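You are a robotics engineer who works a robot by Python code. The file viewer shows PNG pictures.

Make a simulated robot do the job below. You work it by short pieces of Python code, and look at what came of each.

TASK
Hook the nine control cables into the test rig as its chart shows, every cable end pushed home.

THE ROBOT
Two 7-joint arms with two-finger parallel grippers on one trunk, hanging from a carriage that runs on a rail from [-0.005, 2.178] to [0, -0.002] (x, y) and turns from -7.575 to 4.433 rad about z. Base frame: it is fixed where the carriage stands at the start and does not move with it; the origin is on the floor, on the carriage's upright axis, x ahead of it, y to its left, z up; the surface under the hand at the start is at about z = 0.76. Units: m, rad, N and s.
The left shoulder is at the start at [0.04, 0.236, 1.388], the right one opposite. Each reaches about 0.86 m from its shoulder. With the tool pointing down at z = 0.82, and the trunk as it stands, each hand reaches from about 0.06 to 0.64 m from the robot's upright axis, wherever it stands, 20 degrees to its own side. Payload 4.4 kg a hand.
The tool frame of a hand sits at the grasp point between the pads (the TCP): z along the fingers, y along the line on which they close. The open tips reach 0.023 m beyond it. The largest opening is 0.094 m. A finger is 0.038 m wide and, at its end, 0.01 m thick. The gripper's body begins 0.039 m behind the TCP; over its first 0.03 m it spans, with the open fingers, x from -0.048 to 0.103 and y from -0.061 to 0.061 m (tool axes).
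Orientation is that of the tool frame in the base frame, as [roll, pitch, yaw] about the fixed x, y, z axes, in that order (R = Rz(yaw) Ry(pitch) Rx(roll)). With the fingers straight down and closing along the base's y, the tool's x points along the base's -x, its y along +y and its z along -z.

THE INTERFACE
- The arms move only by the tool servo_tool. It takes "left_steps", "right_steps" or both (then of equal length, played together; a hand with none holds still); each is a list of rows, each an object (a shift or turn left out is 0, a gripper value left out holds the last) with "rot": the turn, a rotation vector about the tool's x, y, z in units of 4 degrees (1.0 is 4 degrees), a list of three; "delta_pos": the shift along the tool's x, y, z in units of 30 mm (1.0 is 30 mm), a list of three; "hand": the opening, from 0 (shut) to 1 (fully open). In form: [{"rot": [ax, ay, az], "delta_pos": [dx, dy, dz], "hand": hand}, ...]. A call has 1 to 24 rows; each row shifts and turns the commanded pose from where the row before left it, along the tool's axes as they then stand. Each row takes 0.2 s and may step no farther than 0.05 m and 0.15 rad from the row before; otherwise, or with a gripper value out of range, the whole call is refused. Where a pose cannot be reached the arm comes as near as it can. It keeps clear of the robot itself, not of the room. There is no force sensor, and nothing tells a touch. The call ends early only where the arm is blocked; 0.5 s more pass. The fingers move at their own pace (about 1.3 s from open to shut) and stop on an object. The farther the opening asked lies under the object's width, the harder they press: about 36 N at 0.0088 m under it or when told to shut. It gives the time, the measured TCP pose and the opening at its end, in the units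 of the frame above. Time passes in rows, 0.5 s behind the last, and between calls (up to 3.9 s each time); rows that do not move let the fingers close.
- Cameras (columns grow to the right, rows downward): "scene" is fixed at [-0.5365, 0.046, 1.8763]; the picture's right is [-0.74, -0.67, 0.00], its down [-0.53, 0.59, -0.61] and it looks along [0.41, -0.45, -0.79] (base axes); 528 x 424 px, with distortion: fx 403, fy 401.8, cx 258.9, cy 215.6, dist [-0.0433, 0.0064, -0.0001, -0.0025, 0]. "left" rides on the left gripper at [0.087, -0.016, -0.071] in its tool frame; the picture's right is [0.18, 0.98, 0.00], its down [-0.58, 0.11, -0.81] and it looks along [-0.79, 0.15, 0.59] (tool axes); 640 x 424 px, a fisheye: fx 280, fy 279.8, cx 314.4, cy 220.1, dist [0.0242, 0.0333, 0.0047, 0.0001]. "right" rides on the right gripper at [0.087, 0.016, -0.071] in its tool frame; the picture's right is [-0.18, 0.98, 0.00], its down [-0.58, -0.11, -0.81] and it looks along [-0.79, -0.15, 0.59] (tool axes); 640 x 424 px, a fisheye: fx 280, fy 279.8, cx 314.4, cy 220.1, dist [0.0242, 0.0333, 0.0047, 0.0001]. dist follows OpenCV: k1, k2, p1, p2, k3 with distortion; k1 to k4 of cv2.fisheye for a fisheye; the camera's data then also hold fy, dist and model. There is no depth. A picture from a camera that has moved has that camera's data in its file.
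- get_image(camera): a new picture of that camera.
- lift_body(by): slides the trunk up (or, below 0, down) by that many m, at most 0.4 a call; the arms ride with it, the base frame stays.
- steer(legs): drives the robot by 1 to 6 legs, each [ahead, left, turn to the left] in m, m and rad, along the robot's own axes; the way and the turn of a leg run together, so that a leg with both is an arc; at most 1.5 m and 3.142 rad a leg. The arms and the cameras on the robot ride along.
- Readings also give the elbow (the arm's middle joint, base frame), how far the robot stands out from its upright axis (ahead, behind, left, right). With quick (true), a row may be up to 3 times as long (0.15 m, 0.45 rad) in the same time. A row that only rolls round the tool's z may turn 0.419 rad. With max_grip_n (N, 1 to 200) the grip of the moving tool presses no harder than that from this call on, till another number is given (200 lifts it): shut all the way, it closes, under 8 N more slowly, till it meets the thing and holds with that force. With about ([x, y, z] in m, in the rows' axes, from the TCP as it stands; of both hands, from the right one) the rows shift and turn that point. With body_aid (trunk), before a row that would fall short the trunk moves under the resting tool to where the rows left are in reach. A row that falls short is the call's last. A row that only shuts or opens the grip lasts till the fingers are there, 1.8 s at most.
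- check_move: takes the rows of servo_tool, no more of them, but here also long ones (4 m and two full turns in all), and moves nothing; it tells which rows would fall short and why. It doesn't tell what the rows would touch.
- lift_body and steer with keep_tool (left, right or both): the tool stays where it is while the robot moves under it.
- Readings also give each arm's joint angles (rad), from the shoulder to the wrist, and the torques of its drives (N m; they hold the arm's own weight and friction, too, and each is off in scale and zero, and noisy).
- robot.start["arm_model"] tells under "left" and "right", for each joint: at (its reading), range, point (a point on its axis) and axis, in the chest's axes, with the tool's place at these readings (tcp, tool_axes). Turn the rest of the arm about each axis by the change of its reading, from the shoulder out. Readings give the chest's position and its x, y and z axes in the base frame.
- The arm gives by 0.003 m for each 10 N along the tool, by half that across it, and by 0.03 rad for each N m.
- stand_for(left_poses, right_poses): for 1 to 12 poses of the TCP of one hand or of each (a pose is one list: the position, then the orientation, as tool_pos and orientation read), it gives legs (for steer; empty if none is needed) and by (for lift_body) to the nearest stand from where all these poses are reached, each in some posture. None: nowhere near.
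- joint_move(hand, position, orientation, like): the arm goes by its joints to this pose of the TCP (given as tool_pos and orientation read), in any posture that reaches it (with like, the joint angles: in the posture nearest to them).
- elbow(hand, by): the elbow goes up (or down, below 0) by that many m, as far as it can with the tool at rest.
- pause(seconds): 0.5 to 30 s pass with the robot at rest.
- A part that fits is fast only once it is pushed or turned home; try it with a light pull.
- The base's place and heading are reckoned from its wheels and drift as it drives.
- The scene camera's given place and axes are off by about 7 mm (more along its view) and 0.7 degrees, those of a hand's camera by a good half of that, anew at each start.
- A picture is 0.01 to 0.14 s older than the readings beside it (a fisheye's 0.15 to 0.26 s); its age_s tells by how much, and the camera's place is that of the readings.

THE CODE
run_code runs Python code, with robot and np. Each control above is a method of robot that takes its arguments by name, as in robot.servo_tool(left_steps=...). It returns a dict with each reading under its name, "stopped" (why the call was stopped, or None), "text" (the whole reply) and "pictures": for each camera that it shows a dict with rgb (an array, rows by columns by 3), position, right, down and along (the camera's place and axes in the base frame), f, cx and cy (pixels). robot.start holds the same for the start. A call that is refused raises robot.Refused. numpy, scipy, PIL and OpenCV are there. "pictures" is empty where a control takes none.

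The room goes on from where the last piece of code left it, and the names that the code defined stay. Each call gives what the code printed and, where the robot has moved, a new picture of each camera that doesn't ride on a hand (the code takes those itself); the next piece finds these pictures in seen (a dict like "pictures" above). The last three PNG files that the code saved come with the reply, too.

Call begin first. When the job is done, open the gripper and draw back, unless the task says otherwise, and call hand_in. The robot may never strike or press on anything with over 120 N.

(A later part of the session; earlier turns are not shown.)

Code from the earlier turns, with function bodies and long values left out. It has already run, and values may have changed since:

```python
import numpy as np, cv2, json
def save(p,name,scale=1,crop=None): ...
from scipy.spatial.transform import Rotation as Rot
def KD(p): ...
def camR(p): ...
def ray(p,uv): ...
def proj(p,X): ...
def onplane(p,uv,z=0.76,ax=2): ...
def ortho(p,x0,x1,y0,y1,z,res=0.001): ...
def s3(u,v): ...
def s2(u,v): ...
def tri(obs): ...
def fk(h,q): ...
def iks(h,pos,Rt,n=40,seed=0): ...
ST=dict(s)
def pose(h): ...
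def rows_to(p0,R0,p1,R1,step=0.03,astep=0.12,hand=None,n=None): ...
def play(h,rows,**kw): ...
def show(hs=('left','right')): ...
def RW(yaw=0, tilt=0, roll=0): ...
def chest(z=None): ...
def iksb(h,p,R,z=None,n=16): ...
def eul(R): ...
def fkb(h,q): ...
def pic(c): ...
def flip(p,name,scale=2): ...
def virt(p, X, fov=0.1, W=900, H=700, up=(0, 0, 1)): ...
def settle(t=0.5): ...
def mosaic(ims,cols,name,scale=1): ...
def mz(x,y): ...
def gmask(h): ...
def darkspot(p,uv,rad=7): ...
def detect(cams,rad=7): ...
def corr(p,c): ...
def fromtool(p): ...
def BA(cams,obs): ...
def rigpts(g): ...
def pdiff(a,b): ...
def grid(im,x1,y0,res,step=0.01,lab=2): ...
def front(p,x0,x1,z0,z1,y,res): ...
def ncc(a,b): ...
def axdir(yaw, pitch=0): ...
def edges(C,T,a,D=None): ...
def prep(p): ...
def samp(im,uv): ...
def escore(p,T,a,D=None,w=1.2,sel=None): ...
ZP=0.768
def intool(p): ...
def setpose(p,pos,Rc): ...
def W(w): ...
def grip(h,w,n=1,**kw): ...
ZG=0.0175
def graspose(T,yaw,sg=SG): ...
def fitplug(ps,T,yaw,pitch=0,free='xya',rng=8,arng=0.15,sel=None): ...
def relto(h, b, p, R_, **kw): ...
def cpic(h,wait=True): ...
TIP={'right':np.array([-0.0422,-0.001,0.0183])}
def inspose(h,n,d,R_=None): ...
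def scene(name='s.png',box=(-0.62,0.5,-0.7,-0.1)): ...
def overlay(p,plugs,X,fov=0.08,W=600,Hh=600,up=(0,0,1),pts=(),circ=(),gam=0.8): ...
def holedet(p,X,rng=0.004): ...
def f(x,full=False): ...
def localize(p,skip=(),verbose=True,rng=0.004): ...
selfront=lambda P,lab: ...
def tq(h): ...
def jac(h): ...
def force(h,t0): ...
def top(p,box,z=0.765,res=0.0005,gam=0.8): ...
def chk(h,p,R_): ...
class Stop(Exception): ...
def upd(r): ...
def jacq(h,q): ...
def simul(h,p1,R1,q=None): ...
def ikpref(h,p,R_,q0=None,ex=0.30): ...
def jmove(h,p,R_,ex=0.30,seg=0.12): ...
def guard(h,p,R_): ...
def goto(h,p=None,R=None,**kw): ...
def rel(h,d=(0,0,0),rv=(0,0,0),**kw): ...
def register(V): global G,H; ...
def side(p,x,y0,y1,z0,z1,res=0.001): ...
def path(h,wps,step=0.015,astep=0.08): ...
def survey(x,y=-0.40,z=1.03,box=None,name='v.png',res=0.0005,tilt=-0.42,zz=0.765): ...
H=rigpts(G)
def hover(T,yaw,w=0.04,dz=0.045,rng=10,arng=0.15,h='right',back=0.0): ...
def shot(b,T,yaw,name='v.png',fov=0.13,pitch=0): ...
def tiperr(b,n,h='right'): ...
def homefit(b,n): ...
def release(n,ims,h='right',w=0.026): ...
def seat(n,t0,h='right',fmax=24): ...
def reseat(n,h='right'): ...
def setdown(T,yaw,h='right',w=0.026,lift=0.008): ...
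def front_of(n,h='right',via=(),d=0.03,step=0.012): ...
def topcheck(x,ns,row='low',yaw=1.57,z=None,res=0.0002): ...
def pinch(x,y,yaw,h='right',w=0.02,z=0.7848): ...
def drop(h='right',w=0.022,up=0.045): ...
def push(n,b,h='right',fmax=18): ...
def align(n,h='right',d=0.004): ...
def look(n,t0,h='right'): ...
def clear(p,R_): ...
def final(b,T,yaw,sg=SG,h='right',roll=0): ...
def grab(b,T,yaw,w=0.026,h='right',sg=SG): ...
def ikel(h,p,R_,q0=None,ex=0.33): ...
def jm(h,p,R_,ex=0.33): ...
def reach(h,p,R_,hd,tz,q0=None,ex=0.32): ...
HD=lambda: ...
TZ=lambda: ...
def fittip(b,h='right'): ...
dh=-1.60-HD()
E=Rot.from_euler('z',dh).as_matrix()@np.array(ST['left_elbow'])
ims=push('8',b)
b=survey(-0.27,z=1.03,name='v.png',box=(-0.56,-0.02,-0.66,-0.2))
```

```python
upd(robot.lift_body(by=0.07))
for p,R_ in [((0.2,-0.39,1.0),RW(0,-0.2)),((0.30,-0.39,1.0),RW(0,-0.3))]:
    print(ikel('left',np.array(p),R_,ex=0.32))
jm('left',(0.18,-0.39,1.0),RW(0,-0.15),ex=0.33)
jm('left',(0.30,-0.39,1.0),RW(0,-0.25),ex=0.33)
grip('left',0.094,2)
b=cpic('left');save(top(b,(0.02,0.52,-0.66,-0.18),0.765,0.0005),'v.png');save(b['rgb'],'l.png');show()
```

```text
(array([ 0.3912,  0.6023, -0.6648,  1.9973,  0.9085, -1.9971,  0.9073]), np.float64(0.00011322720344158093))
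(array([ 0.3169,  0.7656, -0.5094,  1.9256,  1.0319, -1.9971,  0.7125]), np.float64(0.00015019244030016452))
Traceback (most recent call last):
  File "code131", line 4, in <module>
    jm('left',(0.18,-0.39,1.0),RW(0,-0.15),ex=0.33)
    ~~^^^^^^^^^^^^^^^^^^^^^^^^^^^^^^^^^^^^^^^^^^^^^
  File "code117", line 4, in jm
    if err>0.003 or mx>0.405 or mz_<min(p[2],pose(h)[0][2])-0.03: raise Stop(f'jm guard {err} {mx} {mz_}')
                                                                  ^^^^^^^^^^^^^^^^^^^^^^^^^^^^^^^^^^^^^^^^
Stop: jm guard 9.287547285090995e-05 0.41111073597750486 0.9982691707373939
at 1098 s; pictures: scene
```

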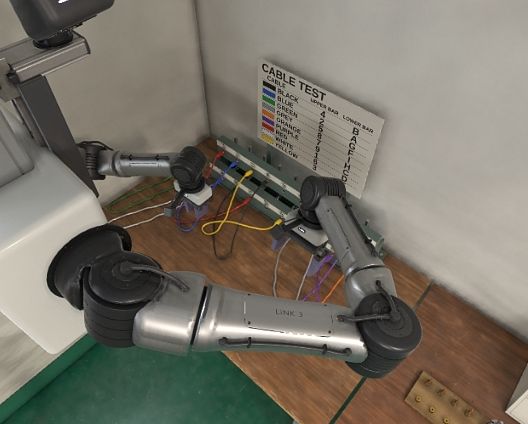

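```python
show()
for tz in (1.375,1.43):
  for p,R_ in [((0.2,-0.36,0.95),RW(0)),((0.33,-0.36,0.93),RW(0)),((0.413,-0.553,0.7855),RW(-0.22)),((0.366,-0.54,0.7855),RW(-0.22)),((0.31,-0.49,0.7855),RW(-0.45)),((0.385,-0.25,0.785),RW(-0.3)),((0.413,-0.553,0.90),RW(-0.22))]:
    print(tz,p,reach('left',p,R_,HD(),tz,ex=0.34))
```

```text
left [ 0.075  -0.3864  0.9994] [-3.14  -0.003  1.612] w 0.0264 q [ 0.557  0.438 -1.002  2.007  0.74  -1.883  1.23 ] elb [ 0.361  -0.2511  1.0834]
right [-0.2675 -0.4016  1.1024] [-3.136 -0.424  1.572] w 0.0939 q [ 1.223  0.908 -1.473  1.916  1.66  -1.716  0.99 ] elb [-0.5195 -0.2619  1.2873]
t 1098.4 base [0.0019, 0.0029, -1.605] chest [-0.0002, 0.0015, 1.3711] out [0.542, 0.094, 0.446, 0.582]
1.375 (0.2, -0.36, 0.95) (array([ 0.03,  0.37, -0.37,  2.08,  0.38, -1.93,  0.56]), np.float64(0.0001), array([ 0.36, -0.09,  1.02]))
1.375 (0.33, -0.36, 0.93) (array([-0.11,  0.3 ,  0.08,  2.  ,  0.33, -1.89,  0.09]), np.float64(0.0), array([ 0.35, -0.04,  1.02]))
1.375 (0.413, -0.553, 0.7855) (array([ 0.58,  0.32, -0.08,  0.6 ,  0.34, -1.2 , -0.43]), np.float64(0.0), array([ 0.34, -0.27,  1.09]))
1.375 (0.366, -0.54, 0.7855) (array([ 0.47,  0.33, -0.22,  0.82,  0.41, -1.27, -0.26]), np.float64(0.0), array([ 0.34, -0.24,  1.07]))
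1.375 (0.31, -0.49, 0.7855) (array([ 0.28,  0.33, -0.27,  1.15,  0.39, -1.37, -0.31]), np.float64(0.0), array([ 0.34, -0.18,  1.04]))
1.375 (0.385, -0.25, 0.785) (array([-0.4 ,  0.27,  0.2 ,  1.75,  0.32, -1.4 , -0.41]), np.float64(0.0), array([0.34, 0.06, 1.03]))
1.375 (0.413, -0.553, 0.9) (array([ 0.46,  0.3 ,  0.12,  1.15,  0.21, -1.64, -0.42]), np.float64(0.0), array([ 0.34, -0.23,  1.07]))
1.43 (0.2, -0.36, 0.95) (array([-0.03,  0.32, -0.35,  1.94,  0.3 , -1.79,  0.48]), np.float64(0.0), array([ 0.34, -0.07,  1.07]))
1.43 (0.33, -0.36, 0.93) (array([-0.13,  0.29,  0.05,  1.85,  0.3 , -1.73,  0.06]), np.float64(0.0), array([ 0.34, -0.03,  1.07]))
1.43 (0.413, -0.553, 0.7855) (array([ 0.73,  0.32, -0.55,  0.18,  0.77, -0.89, -0.47]), np.float64(0.0189), array([ 0.33, -0.31,  1.18]))
1.43 (0.366, -0.54, 0.7855) (array([ 0.73,  0.28, -0.82,  0.18,  0.97, -0.87, -0.37]), np.float64(0.0006), array([ 0.3 , -0.31,  1.17]))
1.43 (0.31, -0.49, 0.7855) (array([ 0.38,  0.35, -0.48,  0.88,  0.52, -1.14, -0.29]), np.float64(0.0), array([ 0.34, -0.21,  1.11]))
1.43 (0.385, -0.25, 0.785) (array([-0.35,  0.27,  0.14,  1.54,  0.32, -1.24, -0.42]), np.float64(0.0), array([0.34, 0.04, 1.08]))
1.43 (0.413, -0.553, 0.9) (array([ 0.48,  0.31,  0.07,  0.95,  0.24, -1.46, -0.42]), np.float64(0.0), array([ 0.34, -0.24,  1.13]))
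at 1098 s; pictures: none, as the robot has not moved
```

```python
jm('left',(0.13,-0.37,0.94),RW(0,0.05),ex=0.34)
jm('left',(0.24,-0.36,0.93),RW(0,0.05),ex=0.34)
jm('left',(0.34,-0.36,0.93),RW(0,0.0),ex=0.34)
grip('left',0.094,2)
b=cpic('left');save(top(b,(0.05,0.52,-0.66,-0.22),0.765,0.0005),'v.png');save(b['rgb'],'l.png');show()
```

```text
[ 0.1303 -0.3705  0.9399] [ 0.345 -0.126  1.025] [ 0.15  0.36 -0.62  2.01  0.36 -1.86  0.77]
[ 0.2391 -0.3598  0.93  ] [ 0.345 -0.053  1.017] [-0.08  0.32 -0.2   2.06  0.3  -1.85  0.36]
[ 0.3407 -0.3597  0.9295] [ 0.352 -0.04   1.016] [-0.11  0.31  0.11  1.99  0.34 -1.88  0.06]
left [ 0.3396 -0.3612  0.9306] [3.139 0.001 1.566] w 0.0939 q [-0.108  0.314  0.099  1.988  0.337 -1.89   0.066] elb [ 0.3503 -0.0442  1.0199]
right [-0.2667 -0.4023  1.1012] [-3.136 -0.422  1.572] w 0.0939 q [ 1.22   0.906 -1.477  1.913  1.655 -1.71   0.986] elb [-0.5171 -0.2632  1.2898]
t 1104.8 base [0.0019, 0.0029, -1.605] chest [0.0002, 0.0016, 1.3747] out [0.542, 0.094, 0.415, 0.582]
at 1105 s; pictures: scene, v.png, l.png
```

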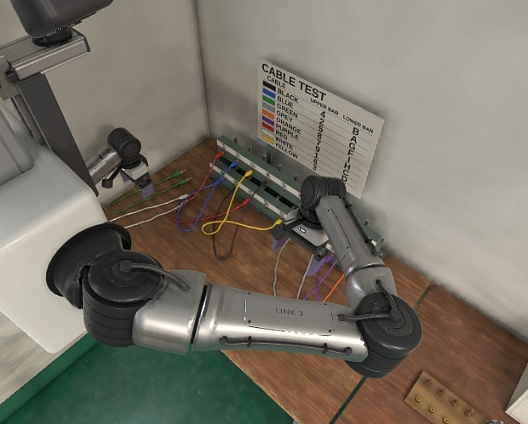

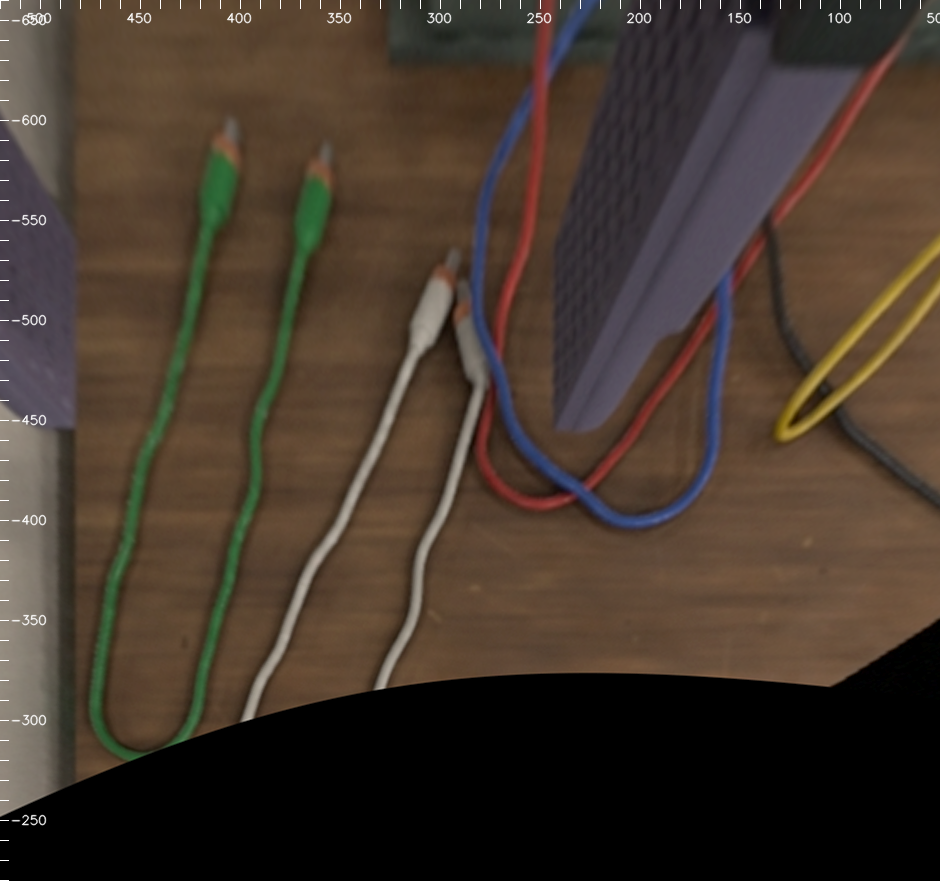

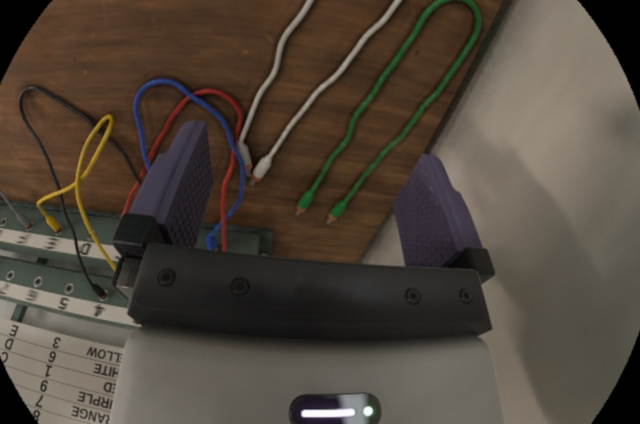

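```python
goto('left',(0.309,-0.375,0.83),RW(-0.15),hand=W(0.022),step=0.02);b=cpic('left')
save(top(b,(0.24,0.38,-0.48,-0.32),0.764,0.0002),'v.png');show(['left'])
for yw in (-0.6,-1.0,-1.3):
    print(yw,reach('right',(0.06,-0.33,0.7855),RW(yw),HD(),TZ()),reach('left',(0.16,-0.28,0.79),RW(yw),HD(),TZ()))
```

```text
left [ 0.309  -0.3749  0.831 ] [-3.14  -0.001  1.425] w 0.0219 q [-0.086  0.281 -0.04   1.702  0.278 -1.602 -0.04 ] elb [ 0.3379 -0.0469  1.013 ]
t 1107.0 base [0.0019, 0.0029, -1.605] chest [0.0002, 0.0016, 1.3747] out [0.542, 0.094, 0.399, 0.582]
-0.6 (array([ 0.65,  0.06, -1.66,  1.28,  0.69, -1.25,  1.99]), np.float64(0.0), array([-0.23, -0.26,  1.07])) (array([-0.24,  0.2 , -0.39,  1.79,  0.09, -1.49, -0.14]), np.float64(0.0), array([0.3 , 0.01, 1.01]))
-1.0 (array([ 0.6 ,  0.06, -1.58,  1.28,  0.63, -1.28,  2.34]), np.float64(0.0), array([-0.23, -0.24,  1.06])) (array([-0.21,  0.27, -0.47,  1.79,  0.14, -1.48, -0.47]), np.float64(0.0), array([ 0.32, -0.  ,  1.01]))
-1.3 (array([ 0.56,  0.06, -1.52,  1.28,  0.59, -1.31,  2.6 ]), np.float64(0.0), array([-0.23, -0.23,  1.06])) (array([-0.21,  0.27, -0.47,  1.79,  0.14, -1.48, -0.76]), np.float64(0.0), array([ 0.32, -0.  ,  1.01]))
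at 1107 s; pictures: scene, v.png
```

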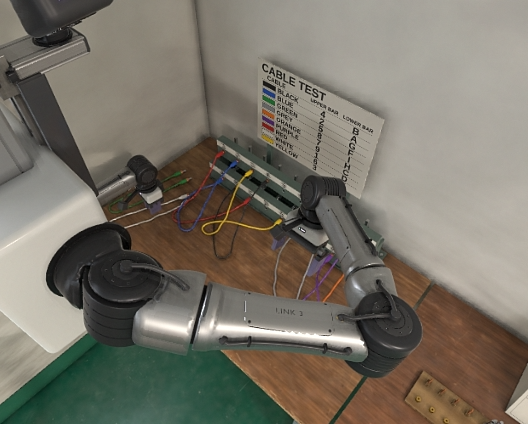

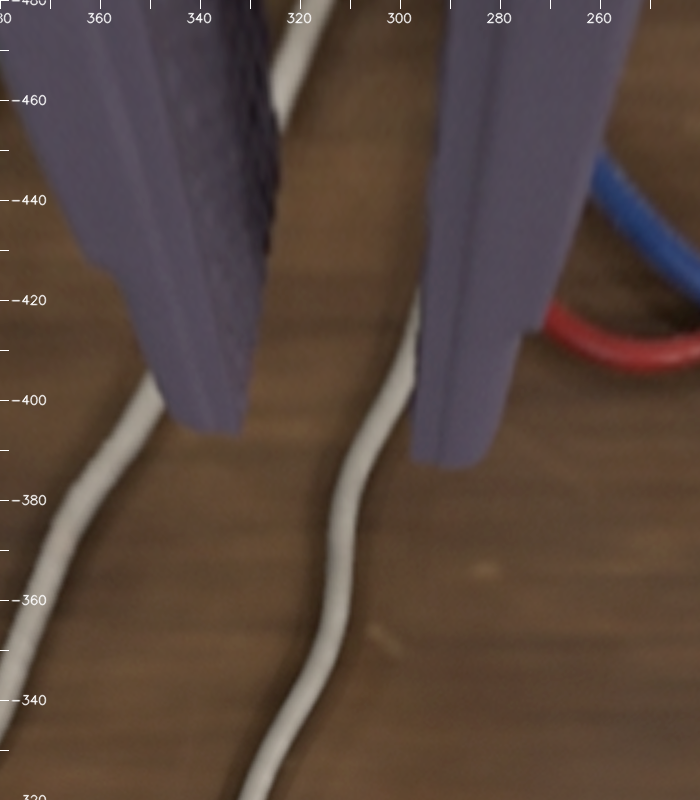

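```python
pinch(0.308,-0.384,-0.3,h='left')
assert 0.002<ST['left_grip_width']<0.006
goto('left',(0.315,-0.34,0.792),RW(-0.3),step=0.008)
goto('left',(0.30,-0.28,0.80),RW(-0.3),step=0.01)
b=cpic('left');save(top(b,(0.1,0.5,-0.62,-0.22),0.765,0.0005),'v.png');show(['left'])
```

```text
pinch width 0.0041
left [ 0.3005 -0.2793  0.7975] [-3.141  0.009  1.273] w 0.0041 q [-0.333  0.305 -0.066  1.82   0.267 -1.45  -0.131] elb [0.3442 0.0373 1.0277]
t 1115.4 base [0.0019, 0.0029, -1.605] chest [0.0002, 0.0015, 1.374] out [0.542, 0.11, 0.41, 0.581]
at 1116 s; pictures: scene, v.png
```

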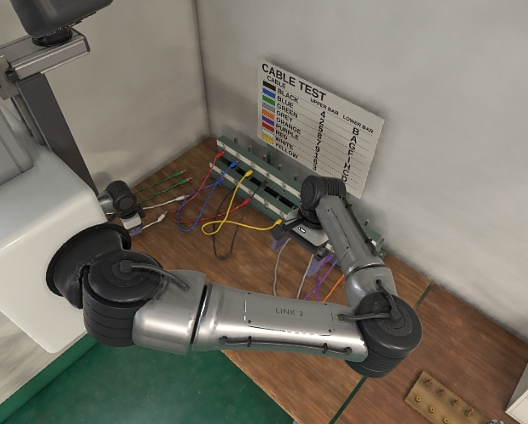

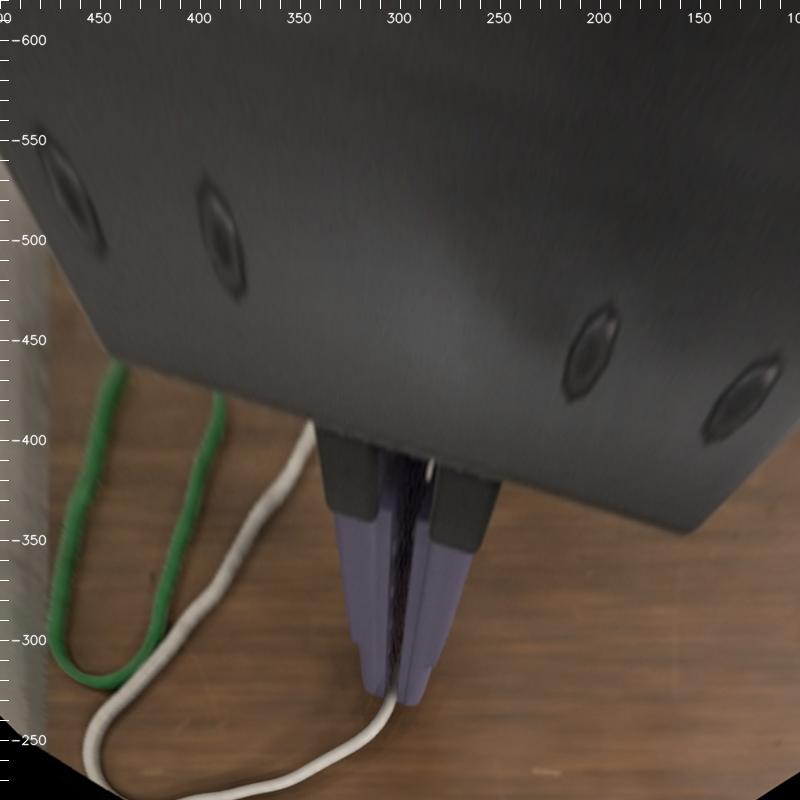

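```python
goto('left',(0.29,-0.29,0.87),RW(-0.45),step=0.012)
goto('left',(0.13,-0.315,0.87),RW(-1.0),step=0.015);print(ST['left_elbow']);settle(1.0)
s1=pic('scene')['rgb']
goto('left',(0.14,-0.305,0.82),RW(-1.0),step=0.008)
goto('left',(0.175,-0.28,0.787),RW(-1.0),step=0.006)
drop(h='left',up=0.06)
goto('left',(0.24,-0.30,0.93),RW(-0.5),hand=1.0,step=0.02)
b=cpic('left');save(top(b,(0.0,0.5,-0.62,-0.18),0.765,0.0005),'v.png');show(['left'])
```

```text
[0.3123, -0.0471, 1.0057]
left [ 0.2413 -0.3014  0.9244] [-3.137  0.004  1.071] w 0.0941 q [-0.222  0.325 -0.176  2.166  0.29  -1.866 -0.131] elb [ 0.35   -0.0007  1.0198]
t 1131.3 base [0.0019, 0.0029, -1.605] chest [0.0002, 0.0014, 1.3737] out [0.542, 0.094, 0.417, 0.582]
at 1131 s; pictures: scene, v.png
```

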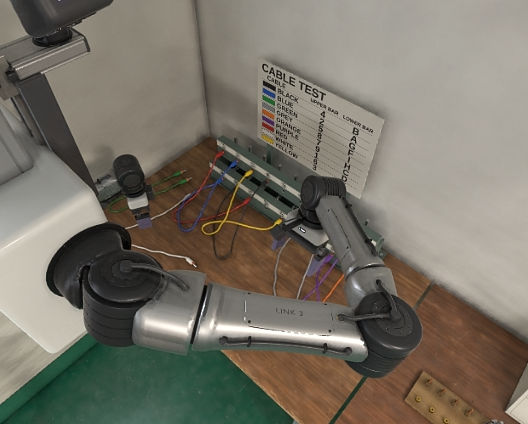

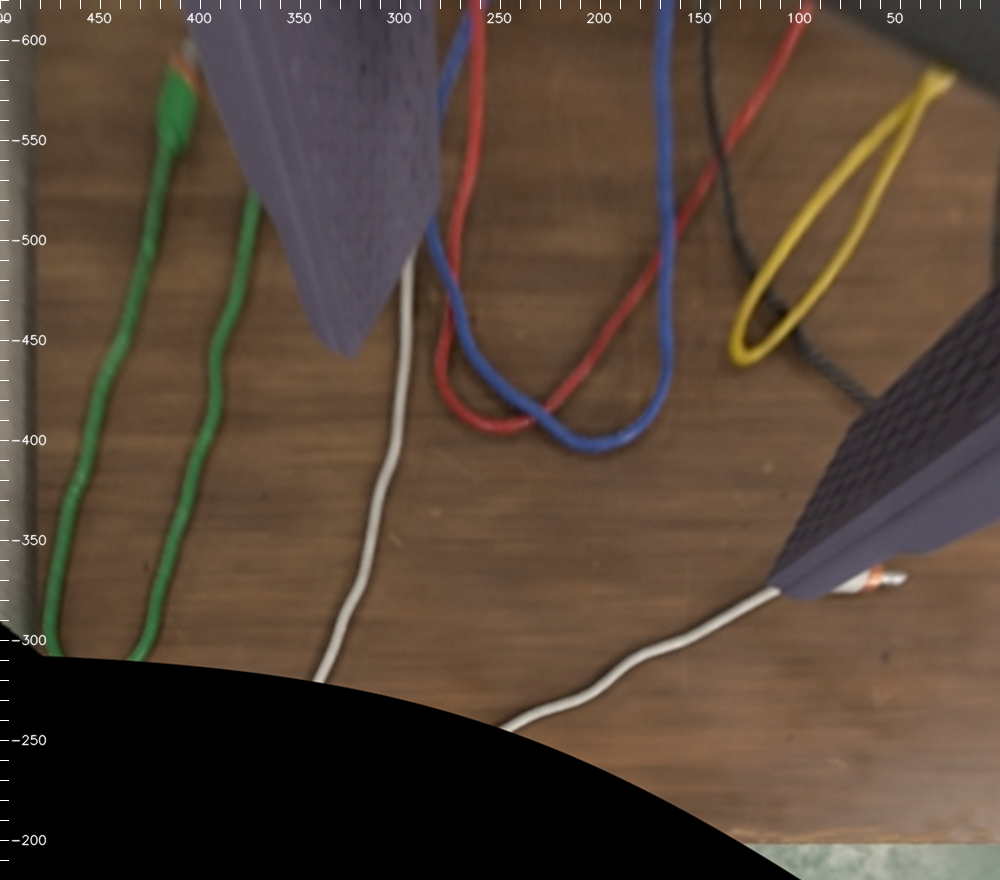

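```python
goto('left',(0.305,-0.43,0.90),RW(0),hand=W(0.07),step=0.02)
b=cpic('left');save(top(b,(0.2,0.42,-0.60,-0.36),0.768,0.0003),'v.png');show(['left'])
for hd in (-1.605,-1.75):
  for yw in (-1.45,-1.6):
    print(hd,yw,reach('right',(0.089,-0.33,0.7855),RW(yw),hd,1.375))
```

```text
left [ 0.304  -0.432   0.9019] [3.14  0.001 1.565] w 0.07 q [ 0.082  0.248 -0.007  1.74   0.255 -1.815  0.075] elb [ 0.3233 -0.1081  1.0159]
t 1133.8 base [0.0019, 0.0029, -1.605] chest [0.0002, 0.0014, 1.3737] out [0.542, 0.094, 0.386, 0.582]
-1.605 -1.45 (array([ 0.56, -0.02, -1.52,  1.2 ,  0.58, -1.3 ,  2.75]), np.float64(0.0), array([-0.2 , -0.23,  1.06]))
-1.605 -1.6 (array([ 0.51, -0.03, -1.44,  1.2 ,  0.52, -1.33,  2.85]), np.float64(0.0), array([-0.2 , -0.22,  1.05]))
-1.75 -1.45 (array([ 0.58, -0.14, -1.6 ,  1.08,  0.61, -1.27,  2.67]), np.float64(0.0), array([-0.19, -0.21,  1.07]))
-1.75 -1.6 (array([ 0.56, -0.14, -1.57,  1.08,  0.59, -1.28,  2.8 ]), np.float64(0.0), array([-0.19, -0.2 ,  1.07]))
at 1134 s; pictures: scene, v.png
```

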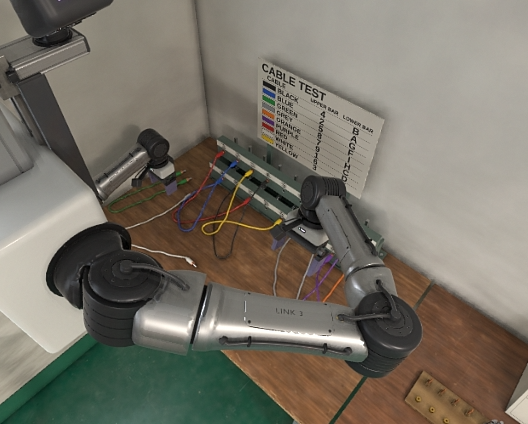

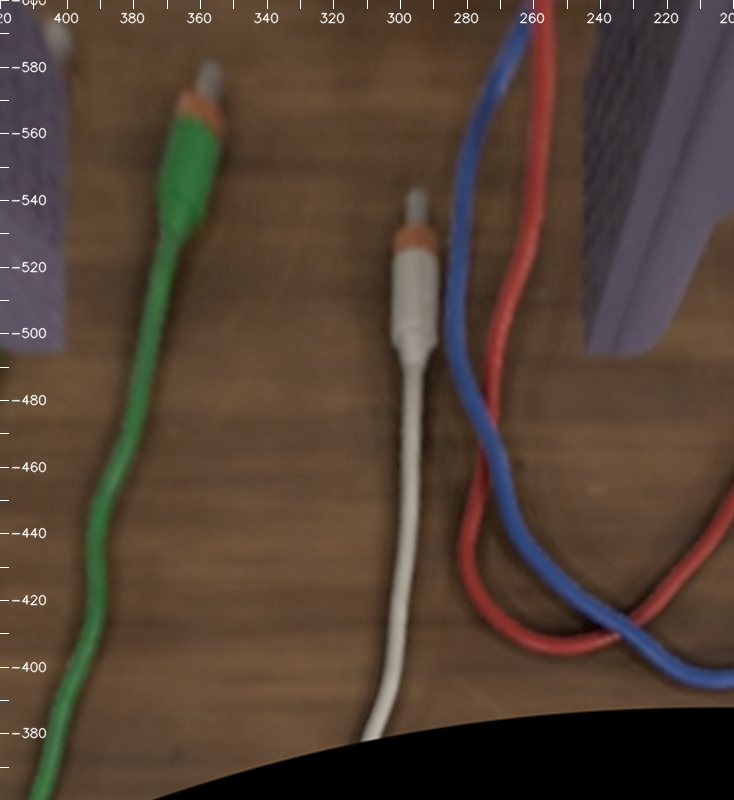

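```python
pinch(0.3035,-0.388,-0.2,h='left')
assert 0.002<ST['left_grip_width']<0.006
goto('left',(0.33,-0.37,0.792),RW(-0.15),step=0.008)
goto('left',(0.345,-0.33,0.787),RW(-0.2),step=0.008)
drop(h='left',up=0.05)
goto('left',(0.33,-0.40,0.90),RW(0),hand=W(0.07),step=0.02)
b=cpic('left');save(top(b,(0.2,0.42,-0.60,-0.34),0.768,0.0003),'v.png');show(['left'])
```

```text
pinch width 0.0039
left [ 0.3321 -0.4002  0.9008] [ 3.14  -0.003  1.569] w 0.0699 q [-0.009  0.298  0.038  1.812  0.305 -1.806  0.063] elb [ 0.3431 -0.0772  1.0192]
t 1146.8 base [0.0019, 0.0029, -1.605] chest [0.0002, 0.0014, 1.3741] out [0.542, 0.094, 0.407, 0.581]
at 1147 s; pictures: scene, v.png
```

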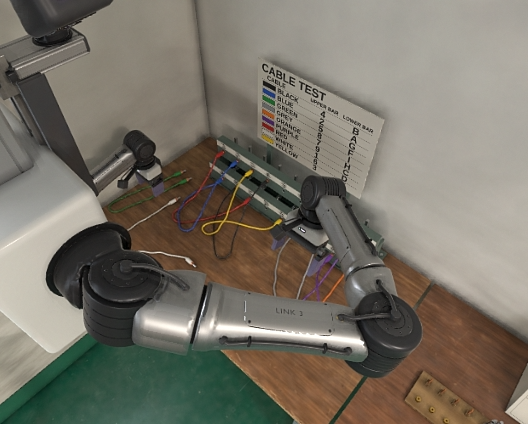

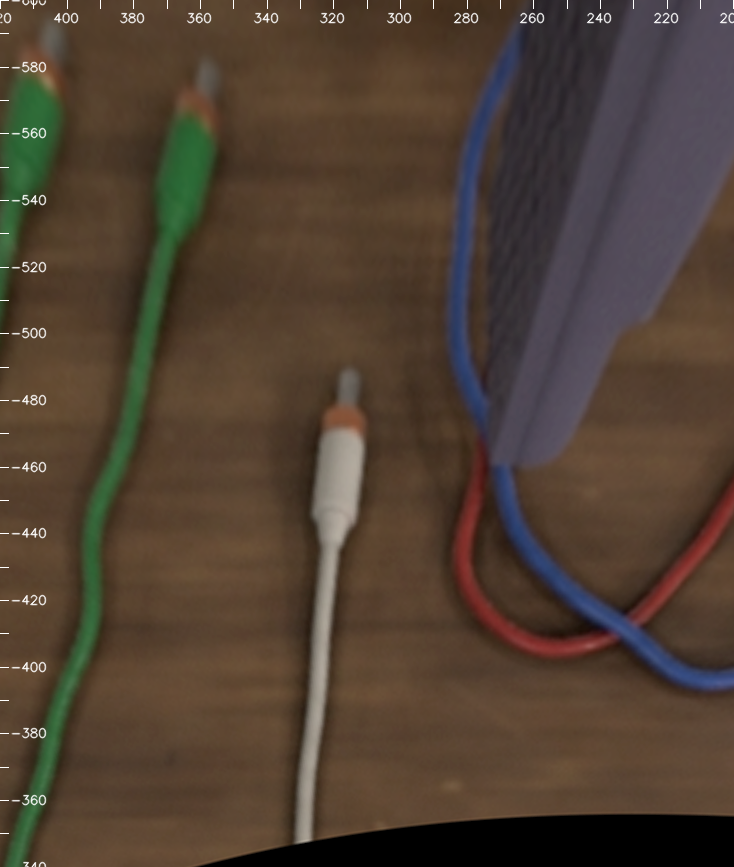

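```python
b,T,yaw=hover((0.315,-0.488),-0.1,h='left');shot(b,T,yaw,'h.png')
grab(b,T,yaw,h='left',sg=0.046)
```

```text
plug [ 0.3145 -0.4872  0.768 ] -0.114 score 3.84
mid [ 0.3144 -0.4873  0.768 ] -0.115 3.13
in tool [-0.0465  0.0008  0.0178] yaw err -0.007 z 0.7859 F [-0.2  0.3  1. ] score 3.16
alt pitch -0.06 2.79
width 0.0116 slip [-0.001   2.7663]
at 1156 s; pictures: scene, h.png, g.png
```

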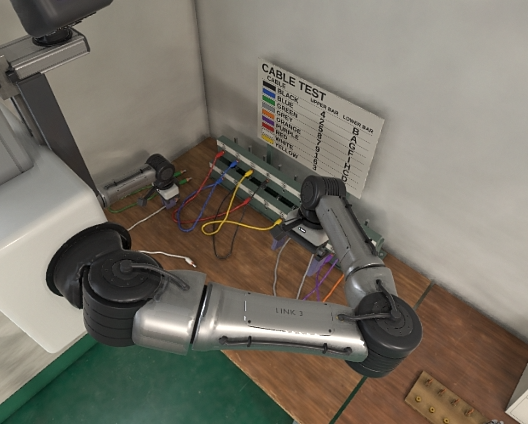

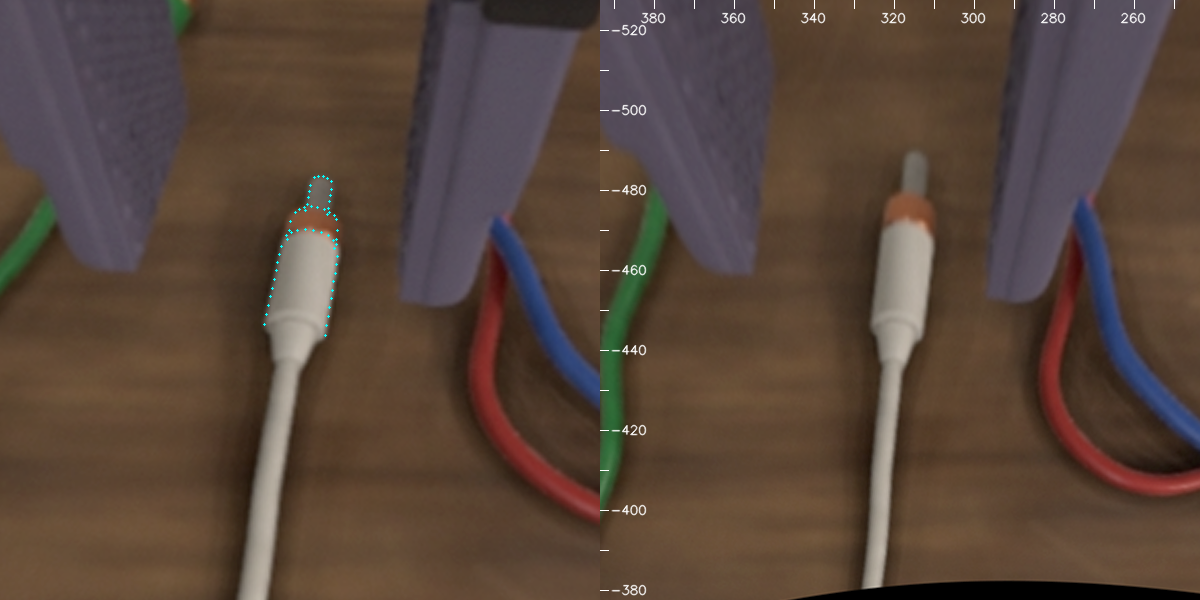

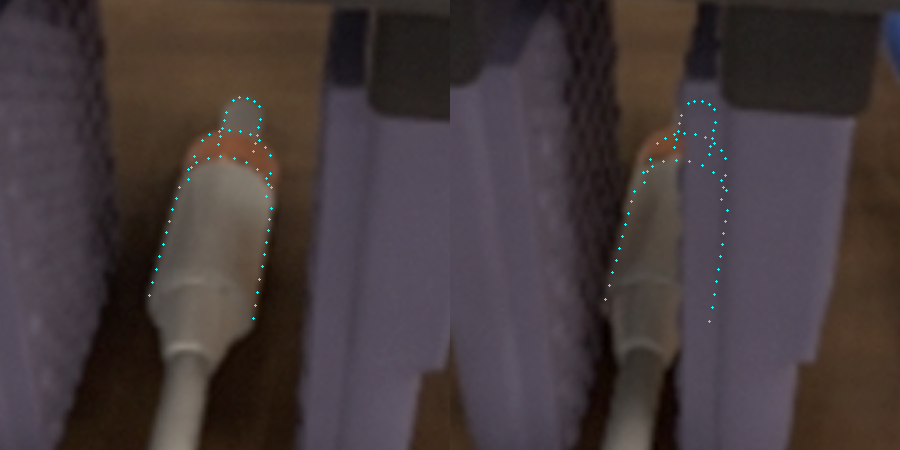

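```python
rel('left',(0,0,0.035),step=0.012)
goto('right',(-0.10,-0.37,0.97),RW(-0.6))
goto('right',(0.06,-0.33,0.88),RW(-1.3),hand=W(0.06));b=cpic('right');show()
save(top(b,(-0.05,0.2,-0.43,-0.23),0.768,0.0003),'v.png')
```

```text
left [ 0.3189 -0.4428  0.8193] [ 3.135 -0.002  1.45 ] w 0.0116 q [ 0.108  0.281 -0.073  1.452  0.281 -1.545 -0.052] elb [ 0.3305 -0.1178  1.0183]
right [ 0.0557 -0.3317  0.8822] [ 3.138 -0.003  0.271] w 0.0598 q [ 0.703  0.136 -1.548  1.599  0.707 -1.497  2.752] elb [-0.2601 -0.2743  1.0859]
t 1161.5 base [0.0019, 0.0029, -1.605] chest [0.0002, 0.0014, 1.3741] out [0.484, 0.094, 0.398, 0.312]
at 1161 s; pictures: scene, v.png
```

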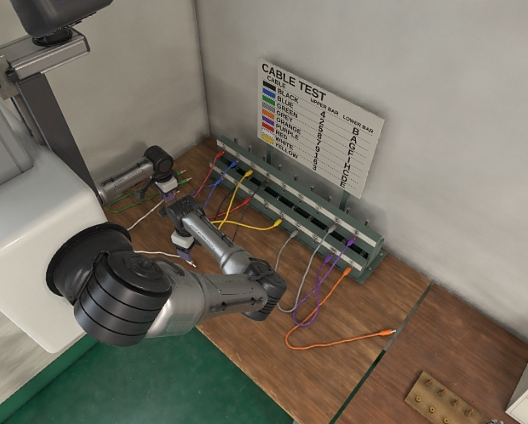

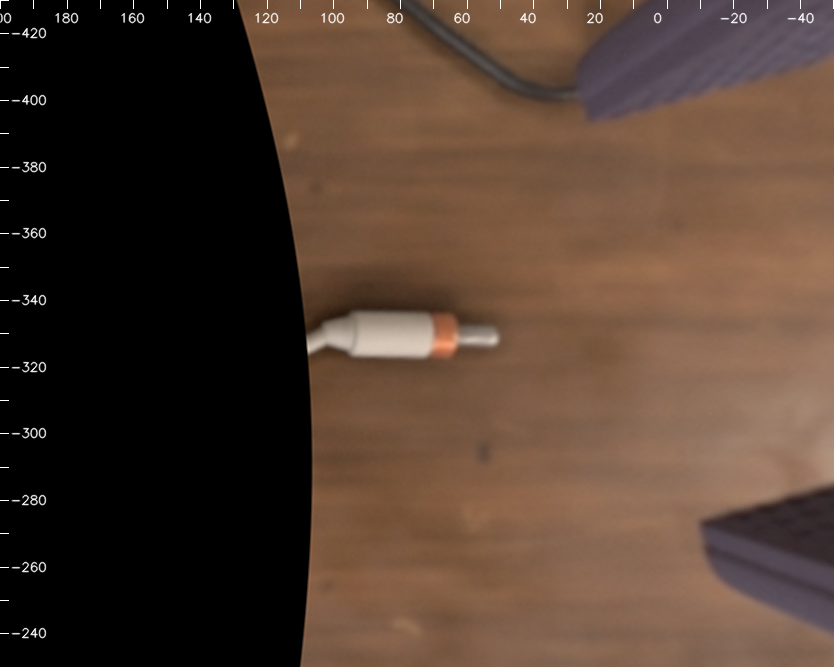

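```python
T,yaw,_,sc=fitplug(b,np.array([0.051,-0.329,ZP]),-1.585,rng=4,arng=0.05);print(T,yaw,sc)
c=T-axdir(yaw)*0.036;y2=-1.33
pc=c-axdir(y2)*0.004+[0,0,ZG]
goto('right',pc+[0,0,0.04],RW(y2),hand=W(0.036),step=0.015);b=cpic('right')
relto('right',b,pc+[0,0,0.012],RW(y2),step=0.008);b=cpic('right')
T1,yaw1,_,sc=fitplug(b,T,yaw,rng=2,arng=0);print(T1,yaw1,sc);assert np.linalg.norm(T1-T)<0.004
relto('right',b,pc,RW(y2),step=0.003);grip('right',0.013,2);settle();grip('right',0.028,2);b=cpic('right')
T2=c+axdir(y2)*0.036
T2,yaw2,_,sc=fitplug(b,T2,y2,rng=3,arng=0.08);print(T2,yaw2,sc);show(['right'])
save(overlay(b,[(T2,axdir(yaw2))],T2-axdir(yaw2)*0.03,0.1),'h.png')
```

```text
[ 0.052  -0.3292  0.768 ] -1.5893478473678777 4.255438514191442
[ 0.0508 -0.3289  0.768 ] -1.5899074521120053 3.2752080311954015
[ 0.0538 -0.3429  0.768 ] -1.2331020743898338 3.3246548779225424
right [ 0.0901 -0.3297  0.7838] [ 3.138 -0.002  0.241] w 0.0281 q [ 0.609 -0.024 -1.6    1.194  0.642 -1.265  2.686] elb [-0.2008 -0.2459  1.0677]
t 1169.4 base [0.0019, 0.0029, -1.605] chest [-0.0005, 0.0014, 1.373] out [0.484, 0.094, 0.398, 0.293]
at 1169 s; pictures: scene, h.png
```

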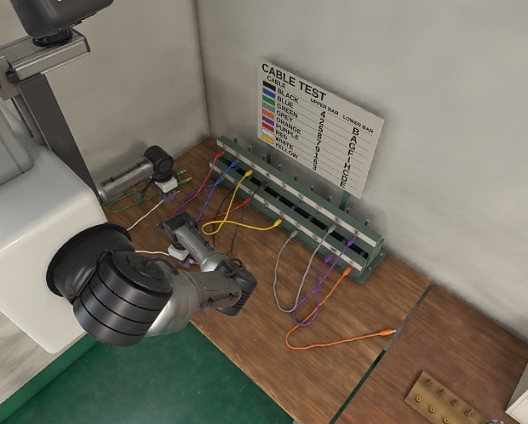

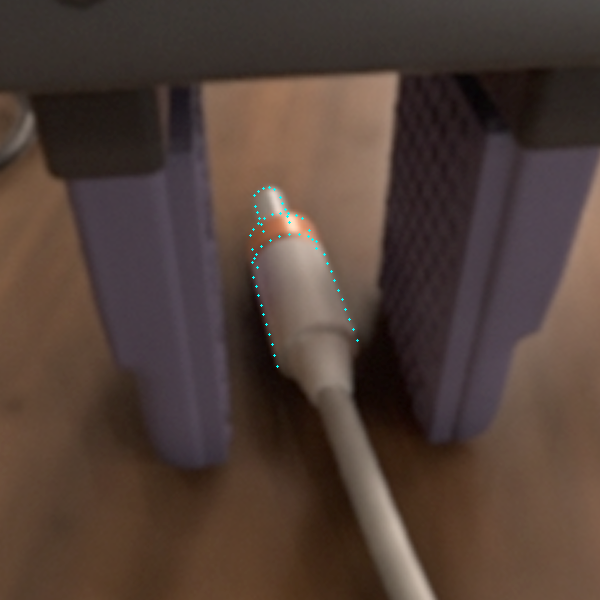

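```python
rel('right',(0,0,0.006),step=0.003);b=cpic('right')
T2,yaw2,_,sc=fitplug(b,T2,yaw2,rng=2,arng=0);print(T2,yaw2,sc)
final(b,T2,yaw2,0.042,'right')
```

```text
[ 0.0543 -0.3428  0.768 ] -1.2368689728178897 3.3952726129195585
in tool [-0.0432 -0.0013  0.0195] yaw err -0.019 z 0.7875 F [-0.8  0.4  0.9] score 3.46
alt pitch -0.18 3.26
width 0.0117 slip [-0.0002  3.6672]
at 1174 s; pictures: scene, g.png
```

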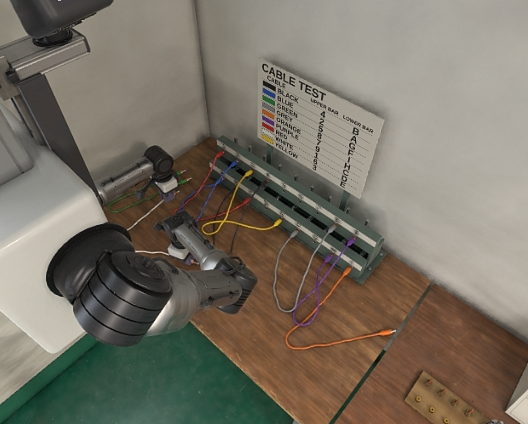

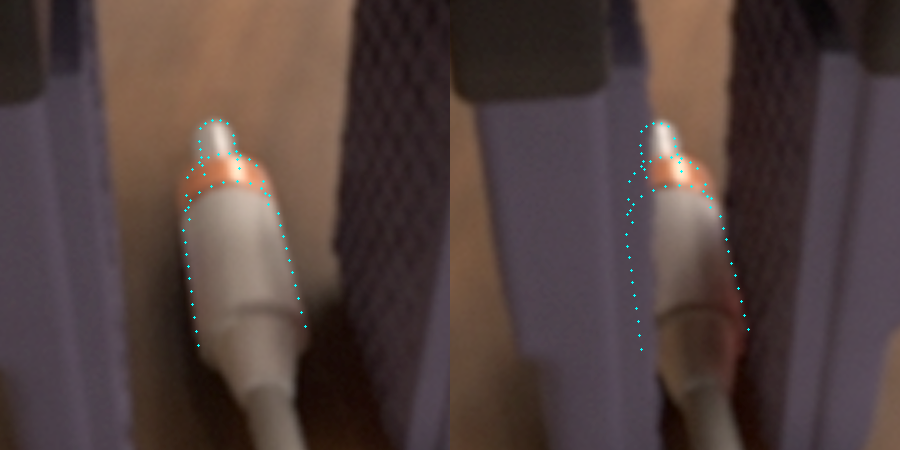

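```python
grip('right',0.026,2);settle();b=cpic('right')
T2,yaw2,_,sc=fitplug(b,T2,yaw2,rng=2,arng=0);print(T2,yaw2,sc)
final(b,T2,yaw2,0.042,'right')
```

```text
[ 0.0527 -0.3427  0.768 ] -1.2522418007058207 3.4884603364588562
in tool [-0.0416 -0.      0.0168] yaw err 0.001 z 0.7848 F [ 0.   0.2 -0.3] score 3.42
alt pitch -0.17 3.17
width 0.0115 slip [-0.0004  3.5683]
at 1178 s; pictures: scene, g.png
```

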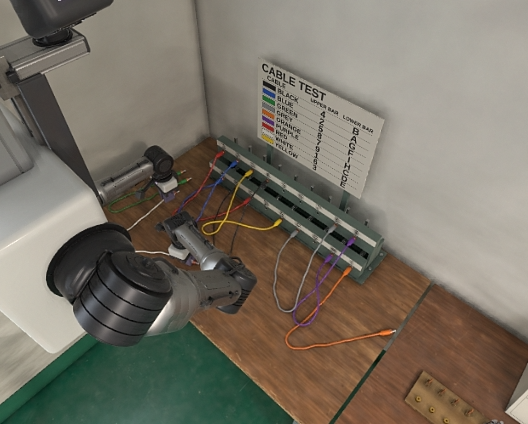

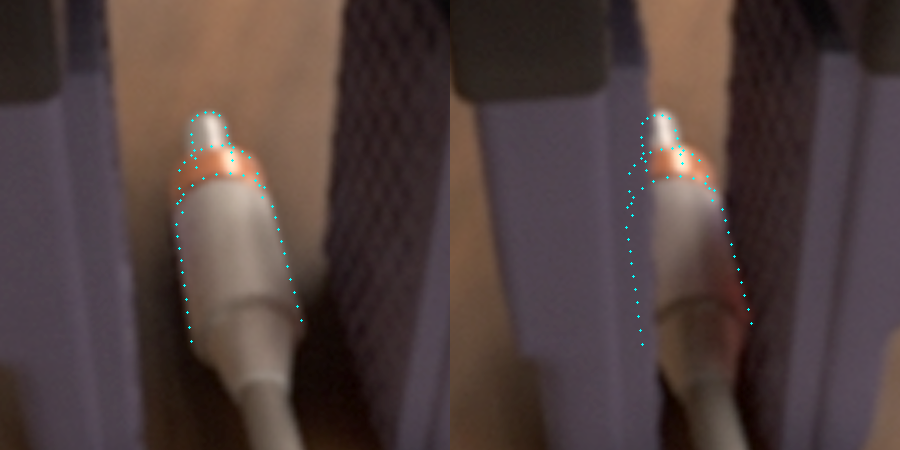

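```python
rel('right',(0,0,0.04),step=0.012)
goto('right',(0.02,-0.34,0.88),RW(-0.7),step=0.015)
goto('left',(0.31,-0.38,0.89),RW(-0.1),step=0.015)
goto('left',(0.23,-0.36,0.89),RW(-0.1),step=0.015);print(ST['left_elbow'])
goto('right',(-0.17,-0.41,0.92),RW(-0.1),step=0.015)
goto('left',(0.04,-0.41,0.90),RW(0),step=0.015);show()
for hd,tz in [(-1.605,1.30),(-1.70,1.30),(-1.75,1.30)]:
    print(hd,tz,reach('left',(0.029,-0.615,0.824),RW(0),hd,tz),reach('right',(-0.077,-0.665,0.904),RW(0),hd,tz))
b=cpic('left');save(b['rgb'][::-1,::-1],'l.png')
```

```text
[0.2964, -0.0461, 1.0041]
left [ 0.0408 -0.408   0.8992] [ 3.132 -0.005  1.563] w 0.0116 q [ 0.108 -0.134 -0.382  1.672 -0.091 -1.826  0.4  ] elb [ 0.1707 -0.1129  1.0109]
right [-0.171  -0.4118  0.9212] [-3.139 -0.001  1.471] w 0.0115 q [ 1.061  0.654 -1.768  1.805  1.025 -1.206  1.365] elb [-0.448  -0.2968  1.2168]
t 1191.6 base [0.0019, 0.0029, -1.605] chest [-0.0002, 0.0021, 1.3749] out [0.468, 0.094, 0.299, 0.511]
-1.605 1.3 (array([ 0.76, -0.21, -0.25,  0.67,  0.03, -1.45,  0.35]), np.float64(0.0), array([ 0.14, -0.32,  1.06])) (array([ 1.2 , -0.03, -1.52,  0.49,  1.33, -1.28,  0.51]), np.float64(0.0), array([-0.2 , -0.38,  1.17]))
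-1.7 1.3 (array([ 0.67, -0.12, -0.21,  0.87,  0.04, -1.54,  0.37]), np.float64(0.0), array([ 0.14, -0.31,  1.03])) (array([ 1.21, -0.26, -1.55,  0.18,  1.39, -1.24,  0.34]), np.float64(0.0116), array([-0.15, -0.35,  1.18]))
-1.75 1.3 (array([ 0.62, -0.08, -0.19,  0.95,  0.05, -1.58,  0.37]), np.float64(0.0), array([ 0.15, -0.31,  1.02])) (array([ 1.21, -0.3 , -1.56,  0.18,  1.38, -1.23,  0.34]), np.float64(0.0215), array([-0.15, -0.34,  1.18]))
at 1192 s; pictures: scene, l.png
```

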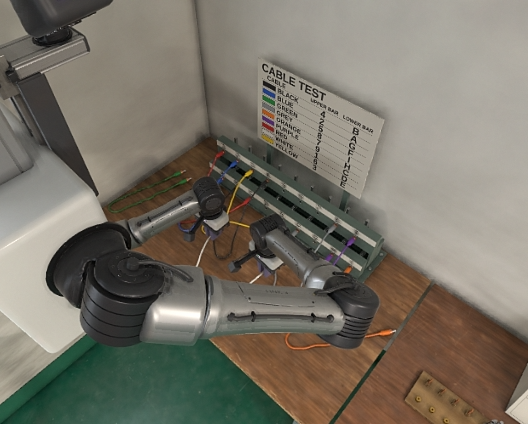

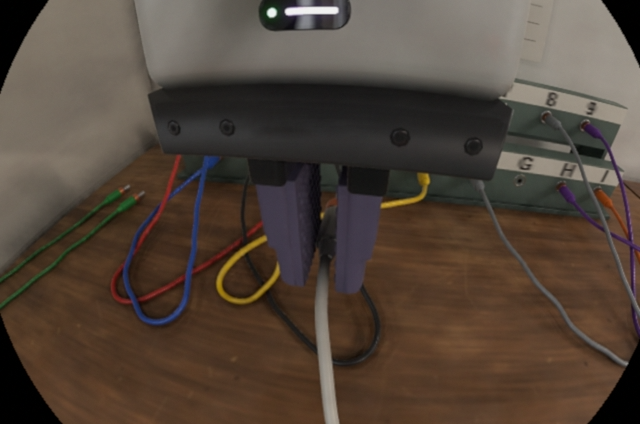

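```python
upd(robot.lift_body(by=-0.075,keep_tool='both'))
upd(robot.steer(legs=[[0,0,-1.68-HD()]],keep_tool='both'));show()
goto('right',(-0.17,-0.46,0.93),RW(0.7),step=0.015)
br=localize(cpic('right'),rng=0.007)
v=virt(br,(0.02,-0.57,0.82),0.3,900,700,(0,0,1));im=v['rgb'].copy()
for y in (-0.62,-0.60,-0.58,-0.56,-0.54,-0.52,-0.50):
    u=proj(v,[(0.029,y,0.801)])[0];cv2.circle(im,(int(u[0]),int(u[1])),3,(0,255,255),-1)
save(im,'r.png')
bl=cpic('left');v=virt(bl,(0.02,-0.57,0.82),0.3,900,700,(0,0,1));save(v['rgb'],'l.png')
```

```text
left [ 0.0409 -0.4081  0.8994] [3.139 0.002 1.576] w 0.0116 q [ 0.105 -0.127 -0.326  1.855 -0.098 -1.997  0.407] elb [ 0.1637 -0.1236  0.9537]
right [-0.1706 -0.4128  0.9205] [-3.138  0.     1.477] w 0.0115 q [ 1.155  0.606 -1.744  1.862  1.11  -1.299  1.342] elb [-0.4541 -0.2898  1.1837]
t 1195.0 base [0.0012, 0.003, -1.673] chest [0.0001, 0.0008, 1.3227] out [0.478, 0.094, 0.299, 0.492]
right holes G res 0.01 shift mm [-0.3  0.1 -0.2]
at 1198 s; pictures: scene, r.png, l.png
```

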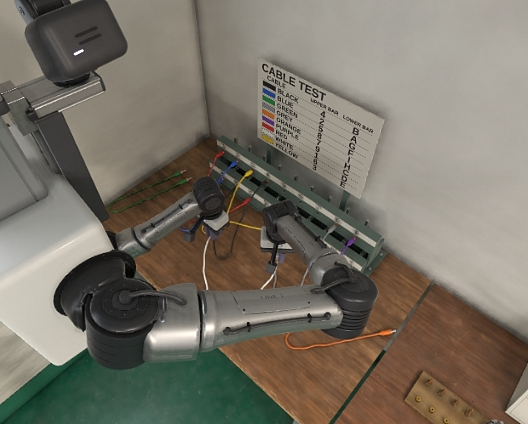

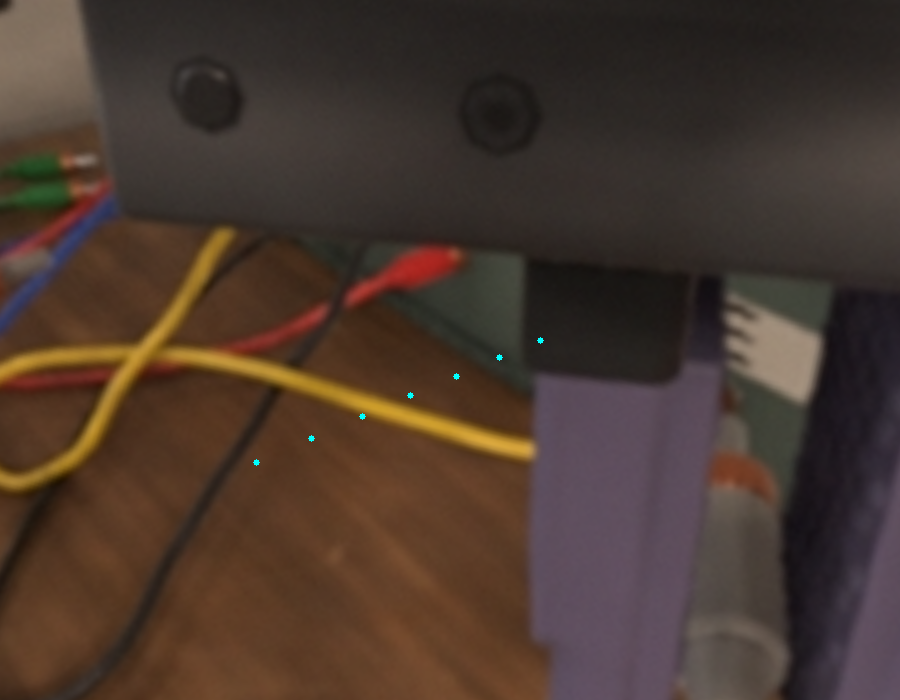

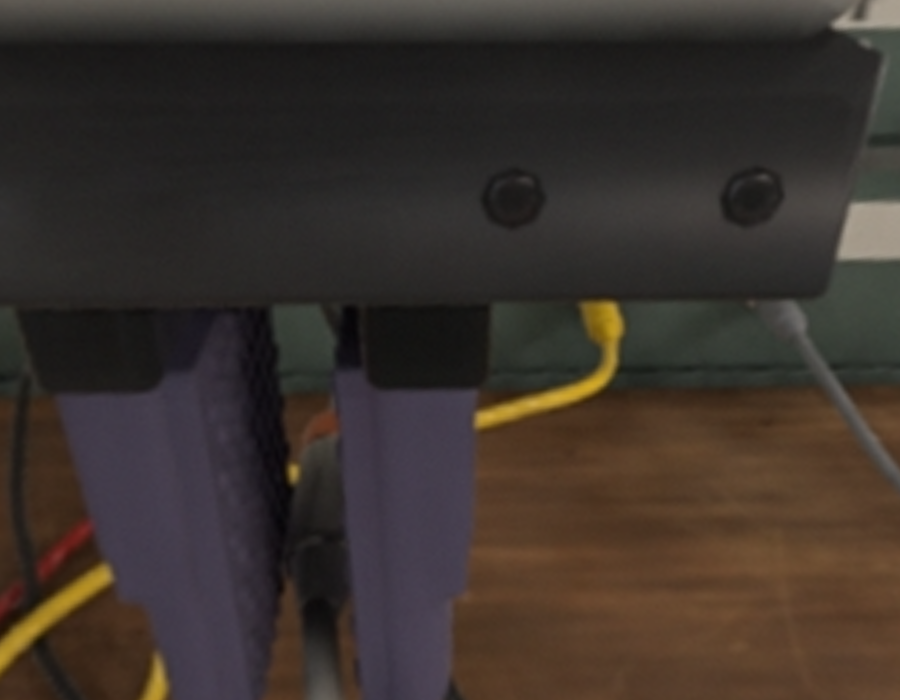

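```python
goto('right',(-0.19,-0.44,0.93),RW(0.1),step=0.015)
goto('left',(0.015,-0.48,0.875),RW(0),step=0.015)
p,R_=inspose('left','D',0.016)
goto('left',p+[-0.015,0.003,0.03],R_,step=0.012)
goto('left',p+[-0.008,0,0.0],R_,step=0.006)
goto('left',p,R_,step=0.004);show(['left'])
b=align('D',h='left')
tip=b['tp']+b['tR']@TIP['left']
mosaic([overlay(b,[(tip,-b['tR'][:,0])],H['D'],0.06,500,500,circ=[H['D']]),overlay(b,[],H['D']+[0,0.04,0],0.2,500,500)],2,'a.png')
```

```text
left [ 0.0292 -0.5761  0.8222] [-3.14  -0.008  1.575] w 0.0116 q [ 0.545 -0.15  -0.204  0.998 -0.016 -1.569  0.361] elb [ 0.145  -0.2744  1.0174]
t 1205.3 base [0.0012, 0.003, -1.673] chest [0.0016, 0.0032, 1.3198] out [0.621, 0.094, 0.3, 0.501]
left holes G7 res 0.06 shift mm [-0.9  0.6  0.1]
slip z -0.0012 3.11
left holes G7 res 0.04 shift mm [-0.3 -0.2 -0.3]
err mm [0.4 4.6 0.7]
at 1208 s; pictures: scene, a.png
```

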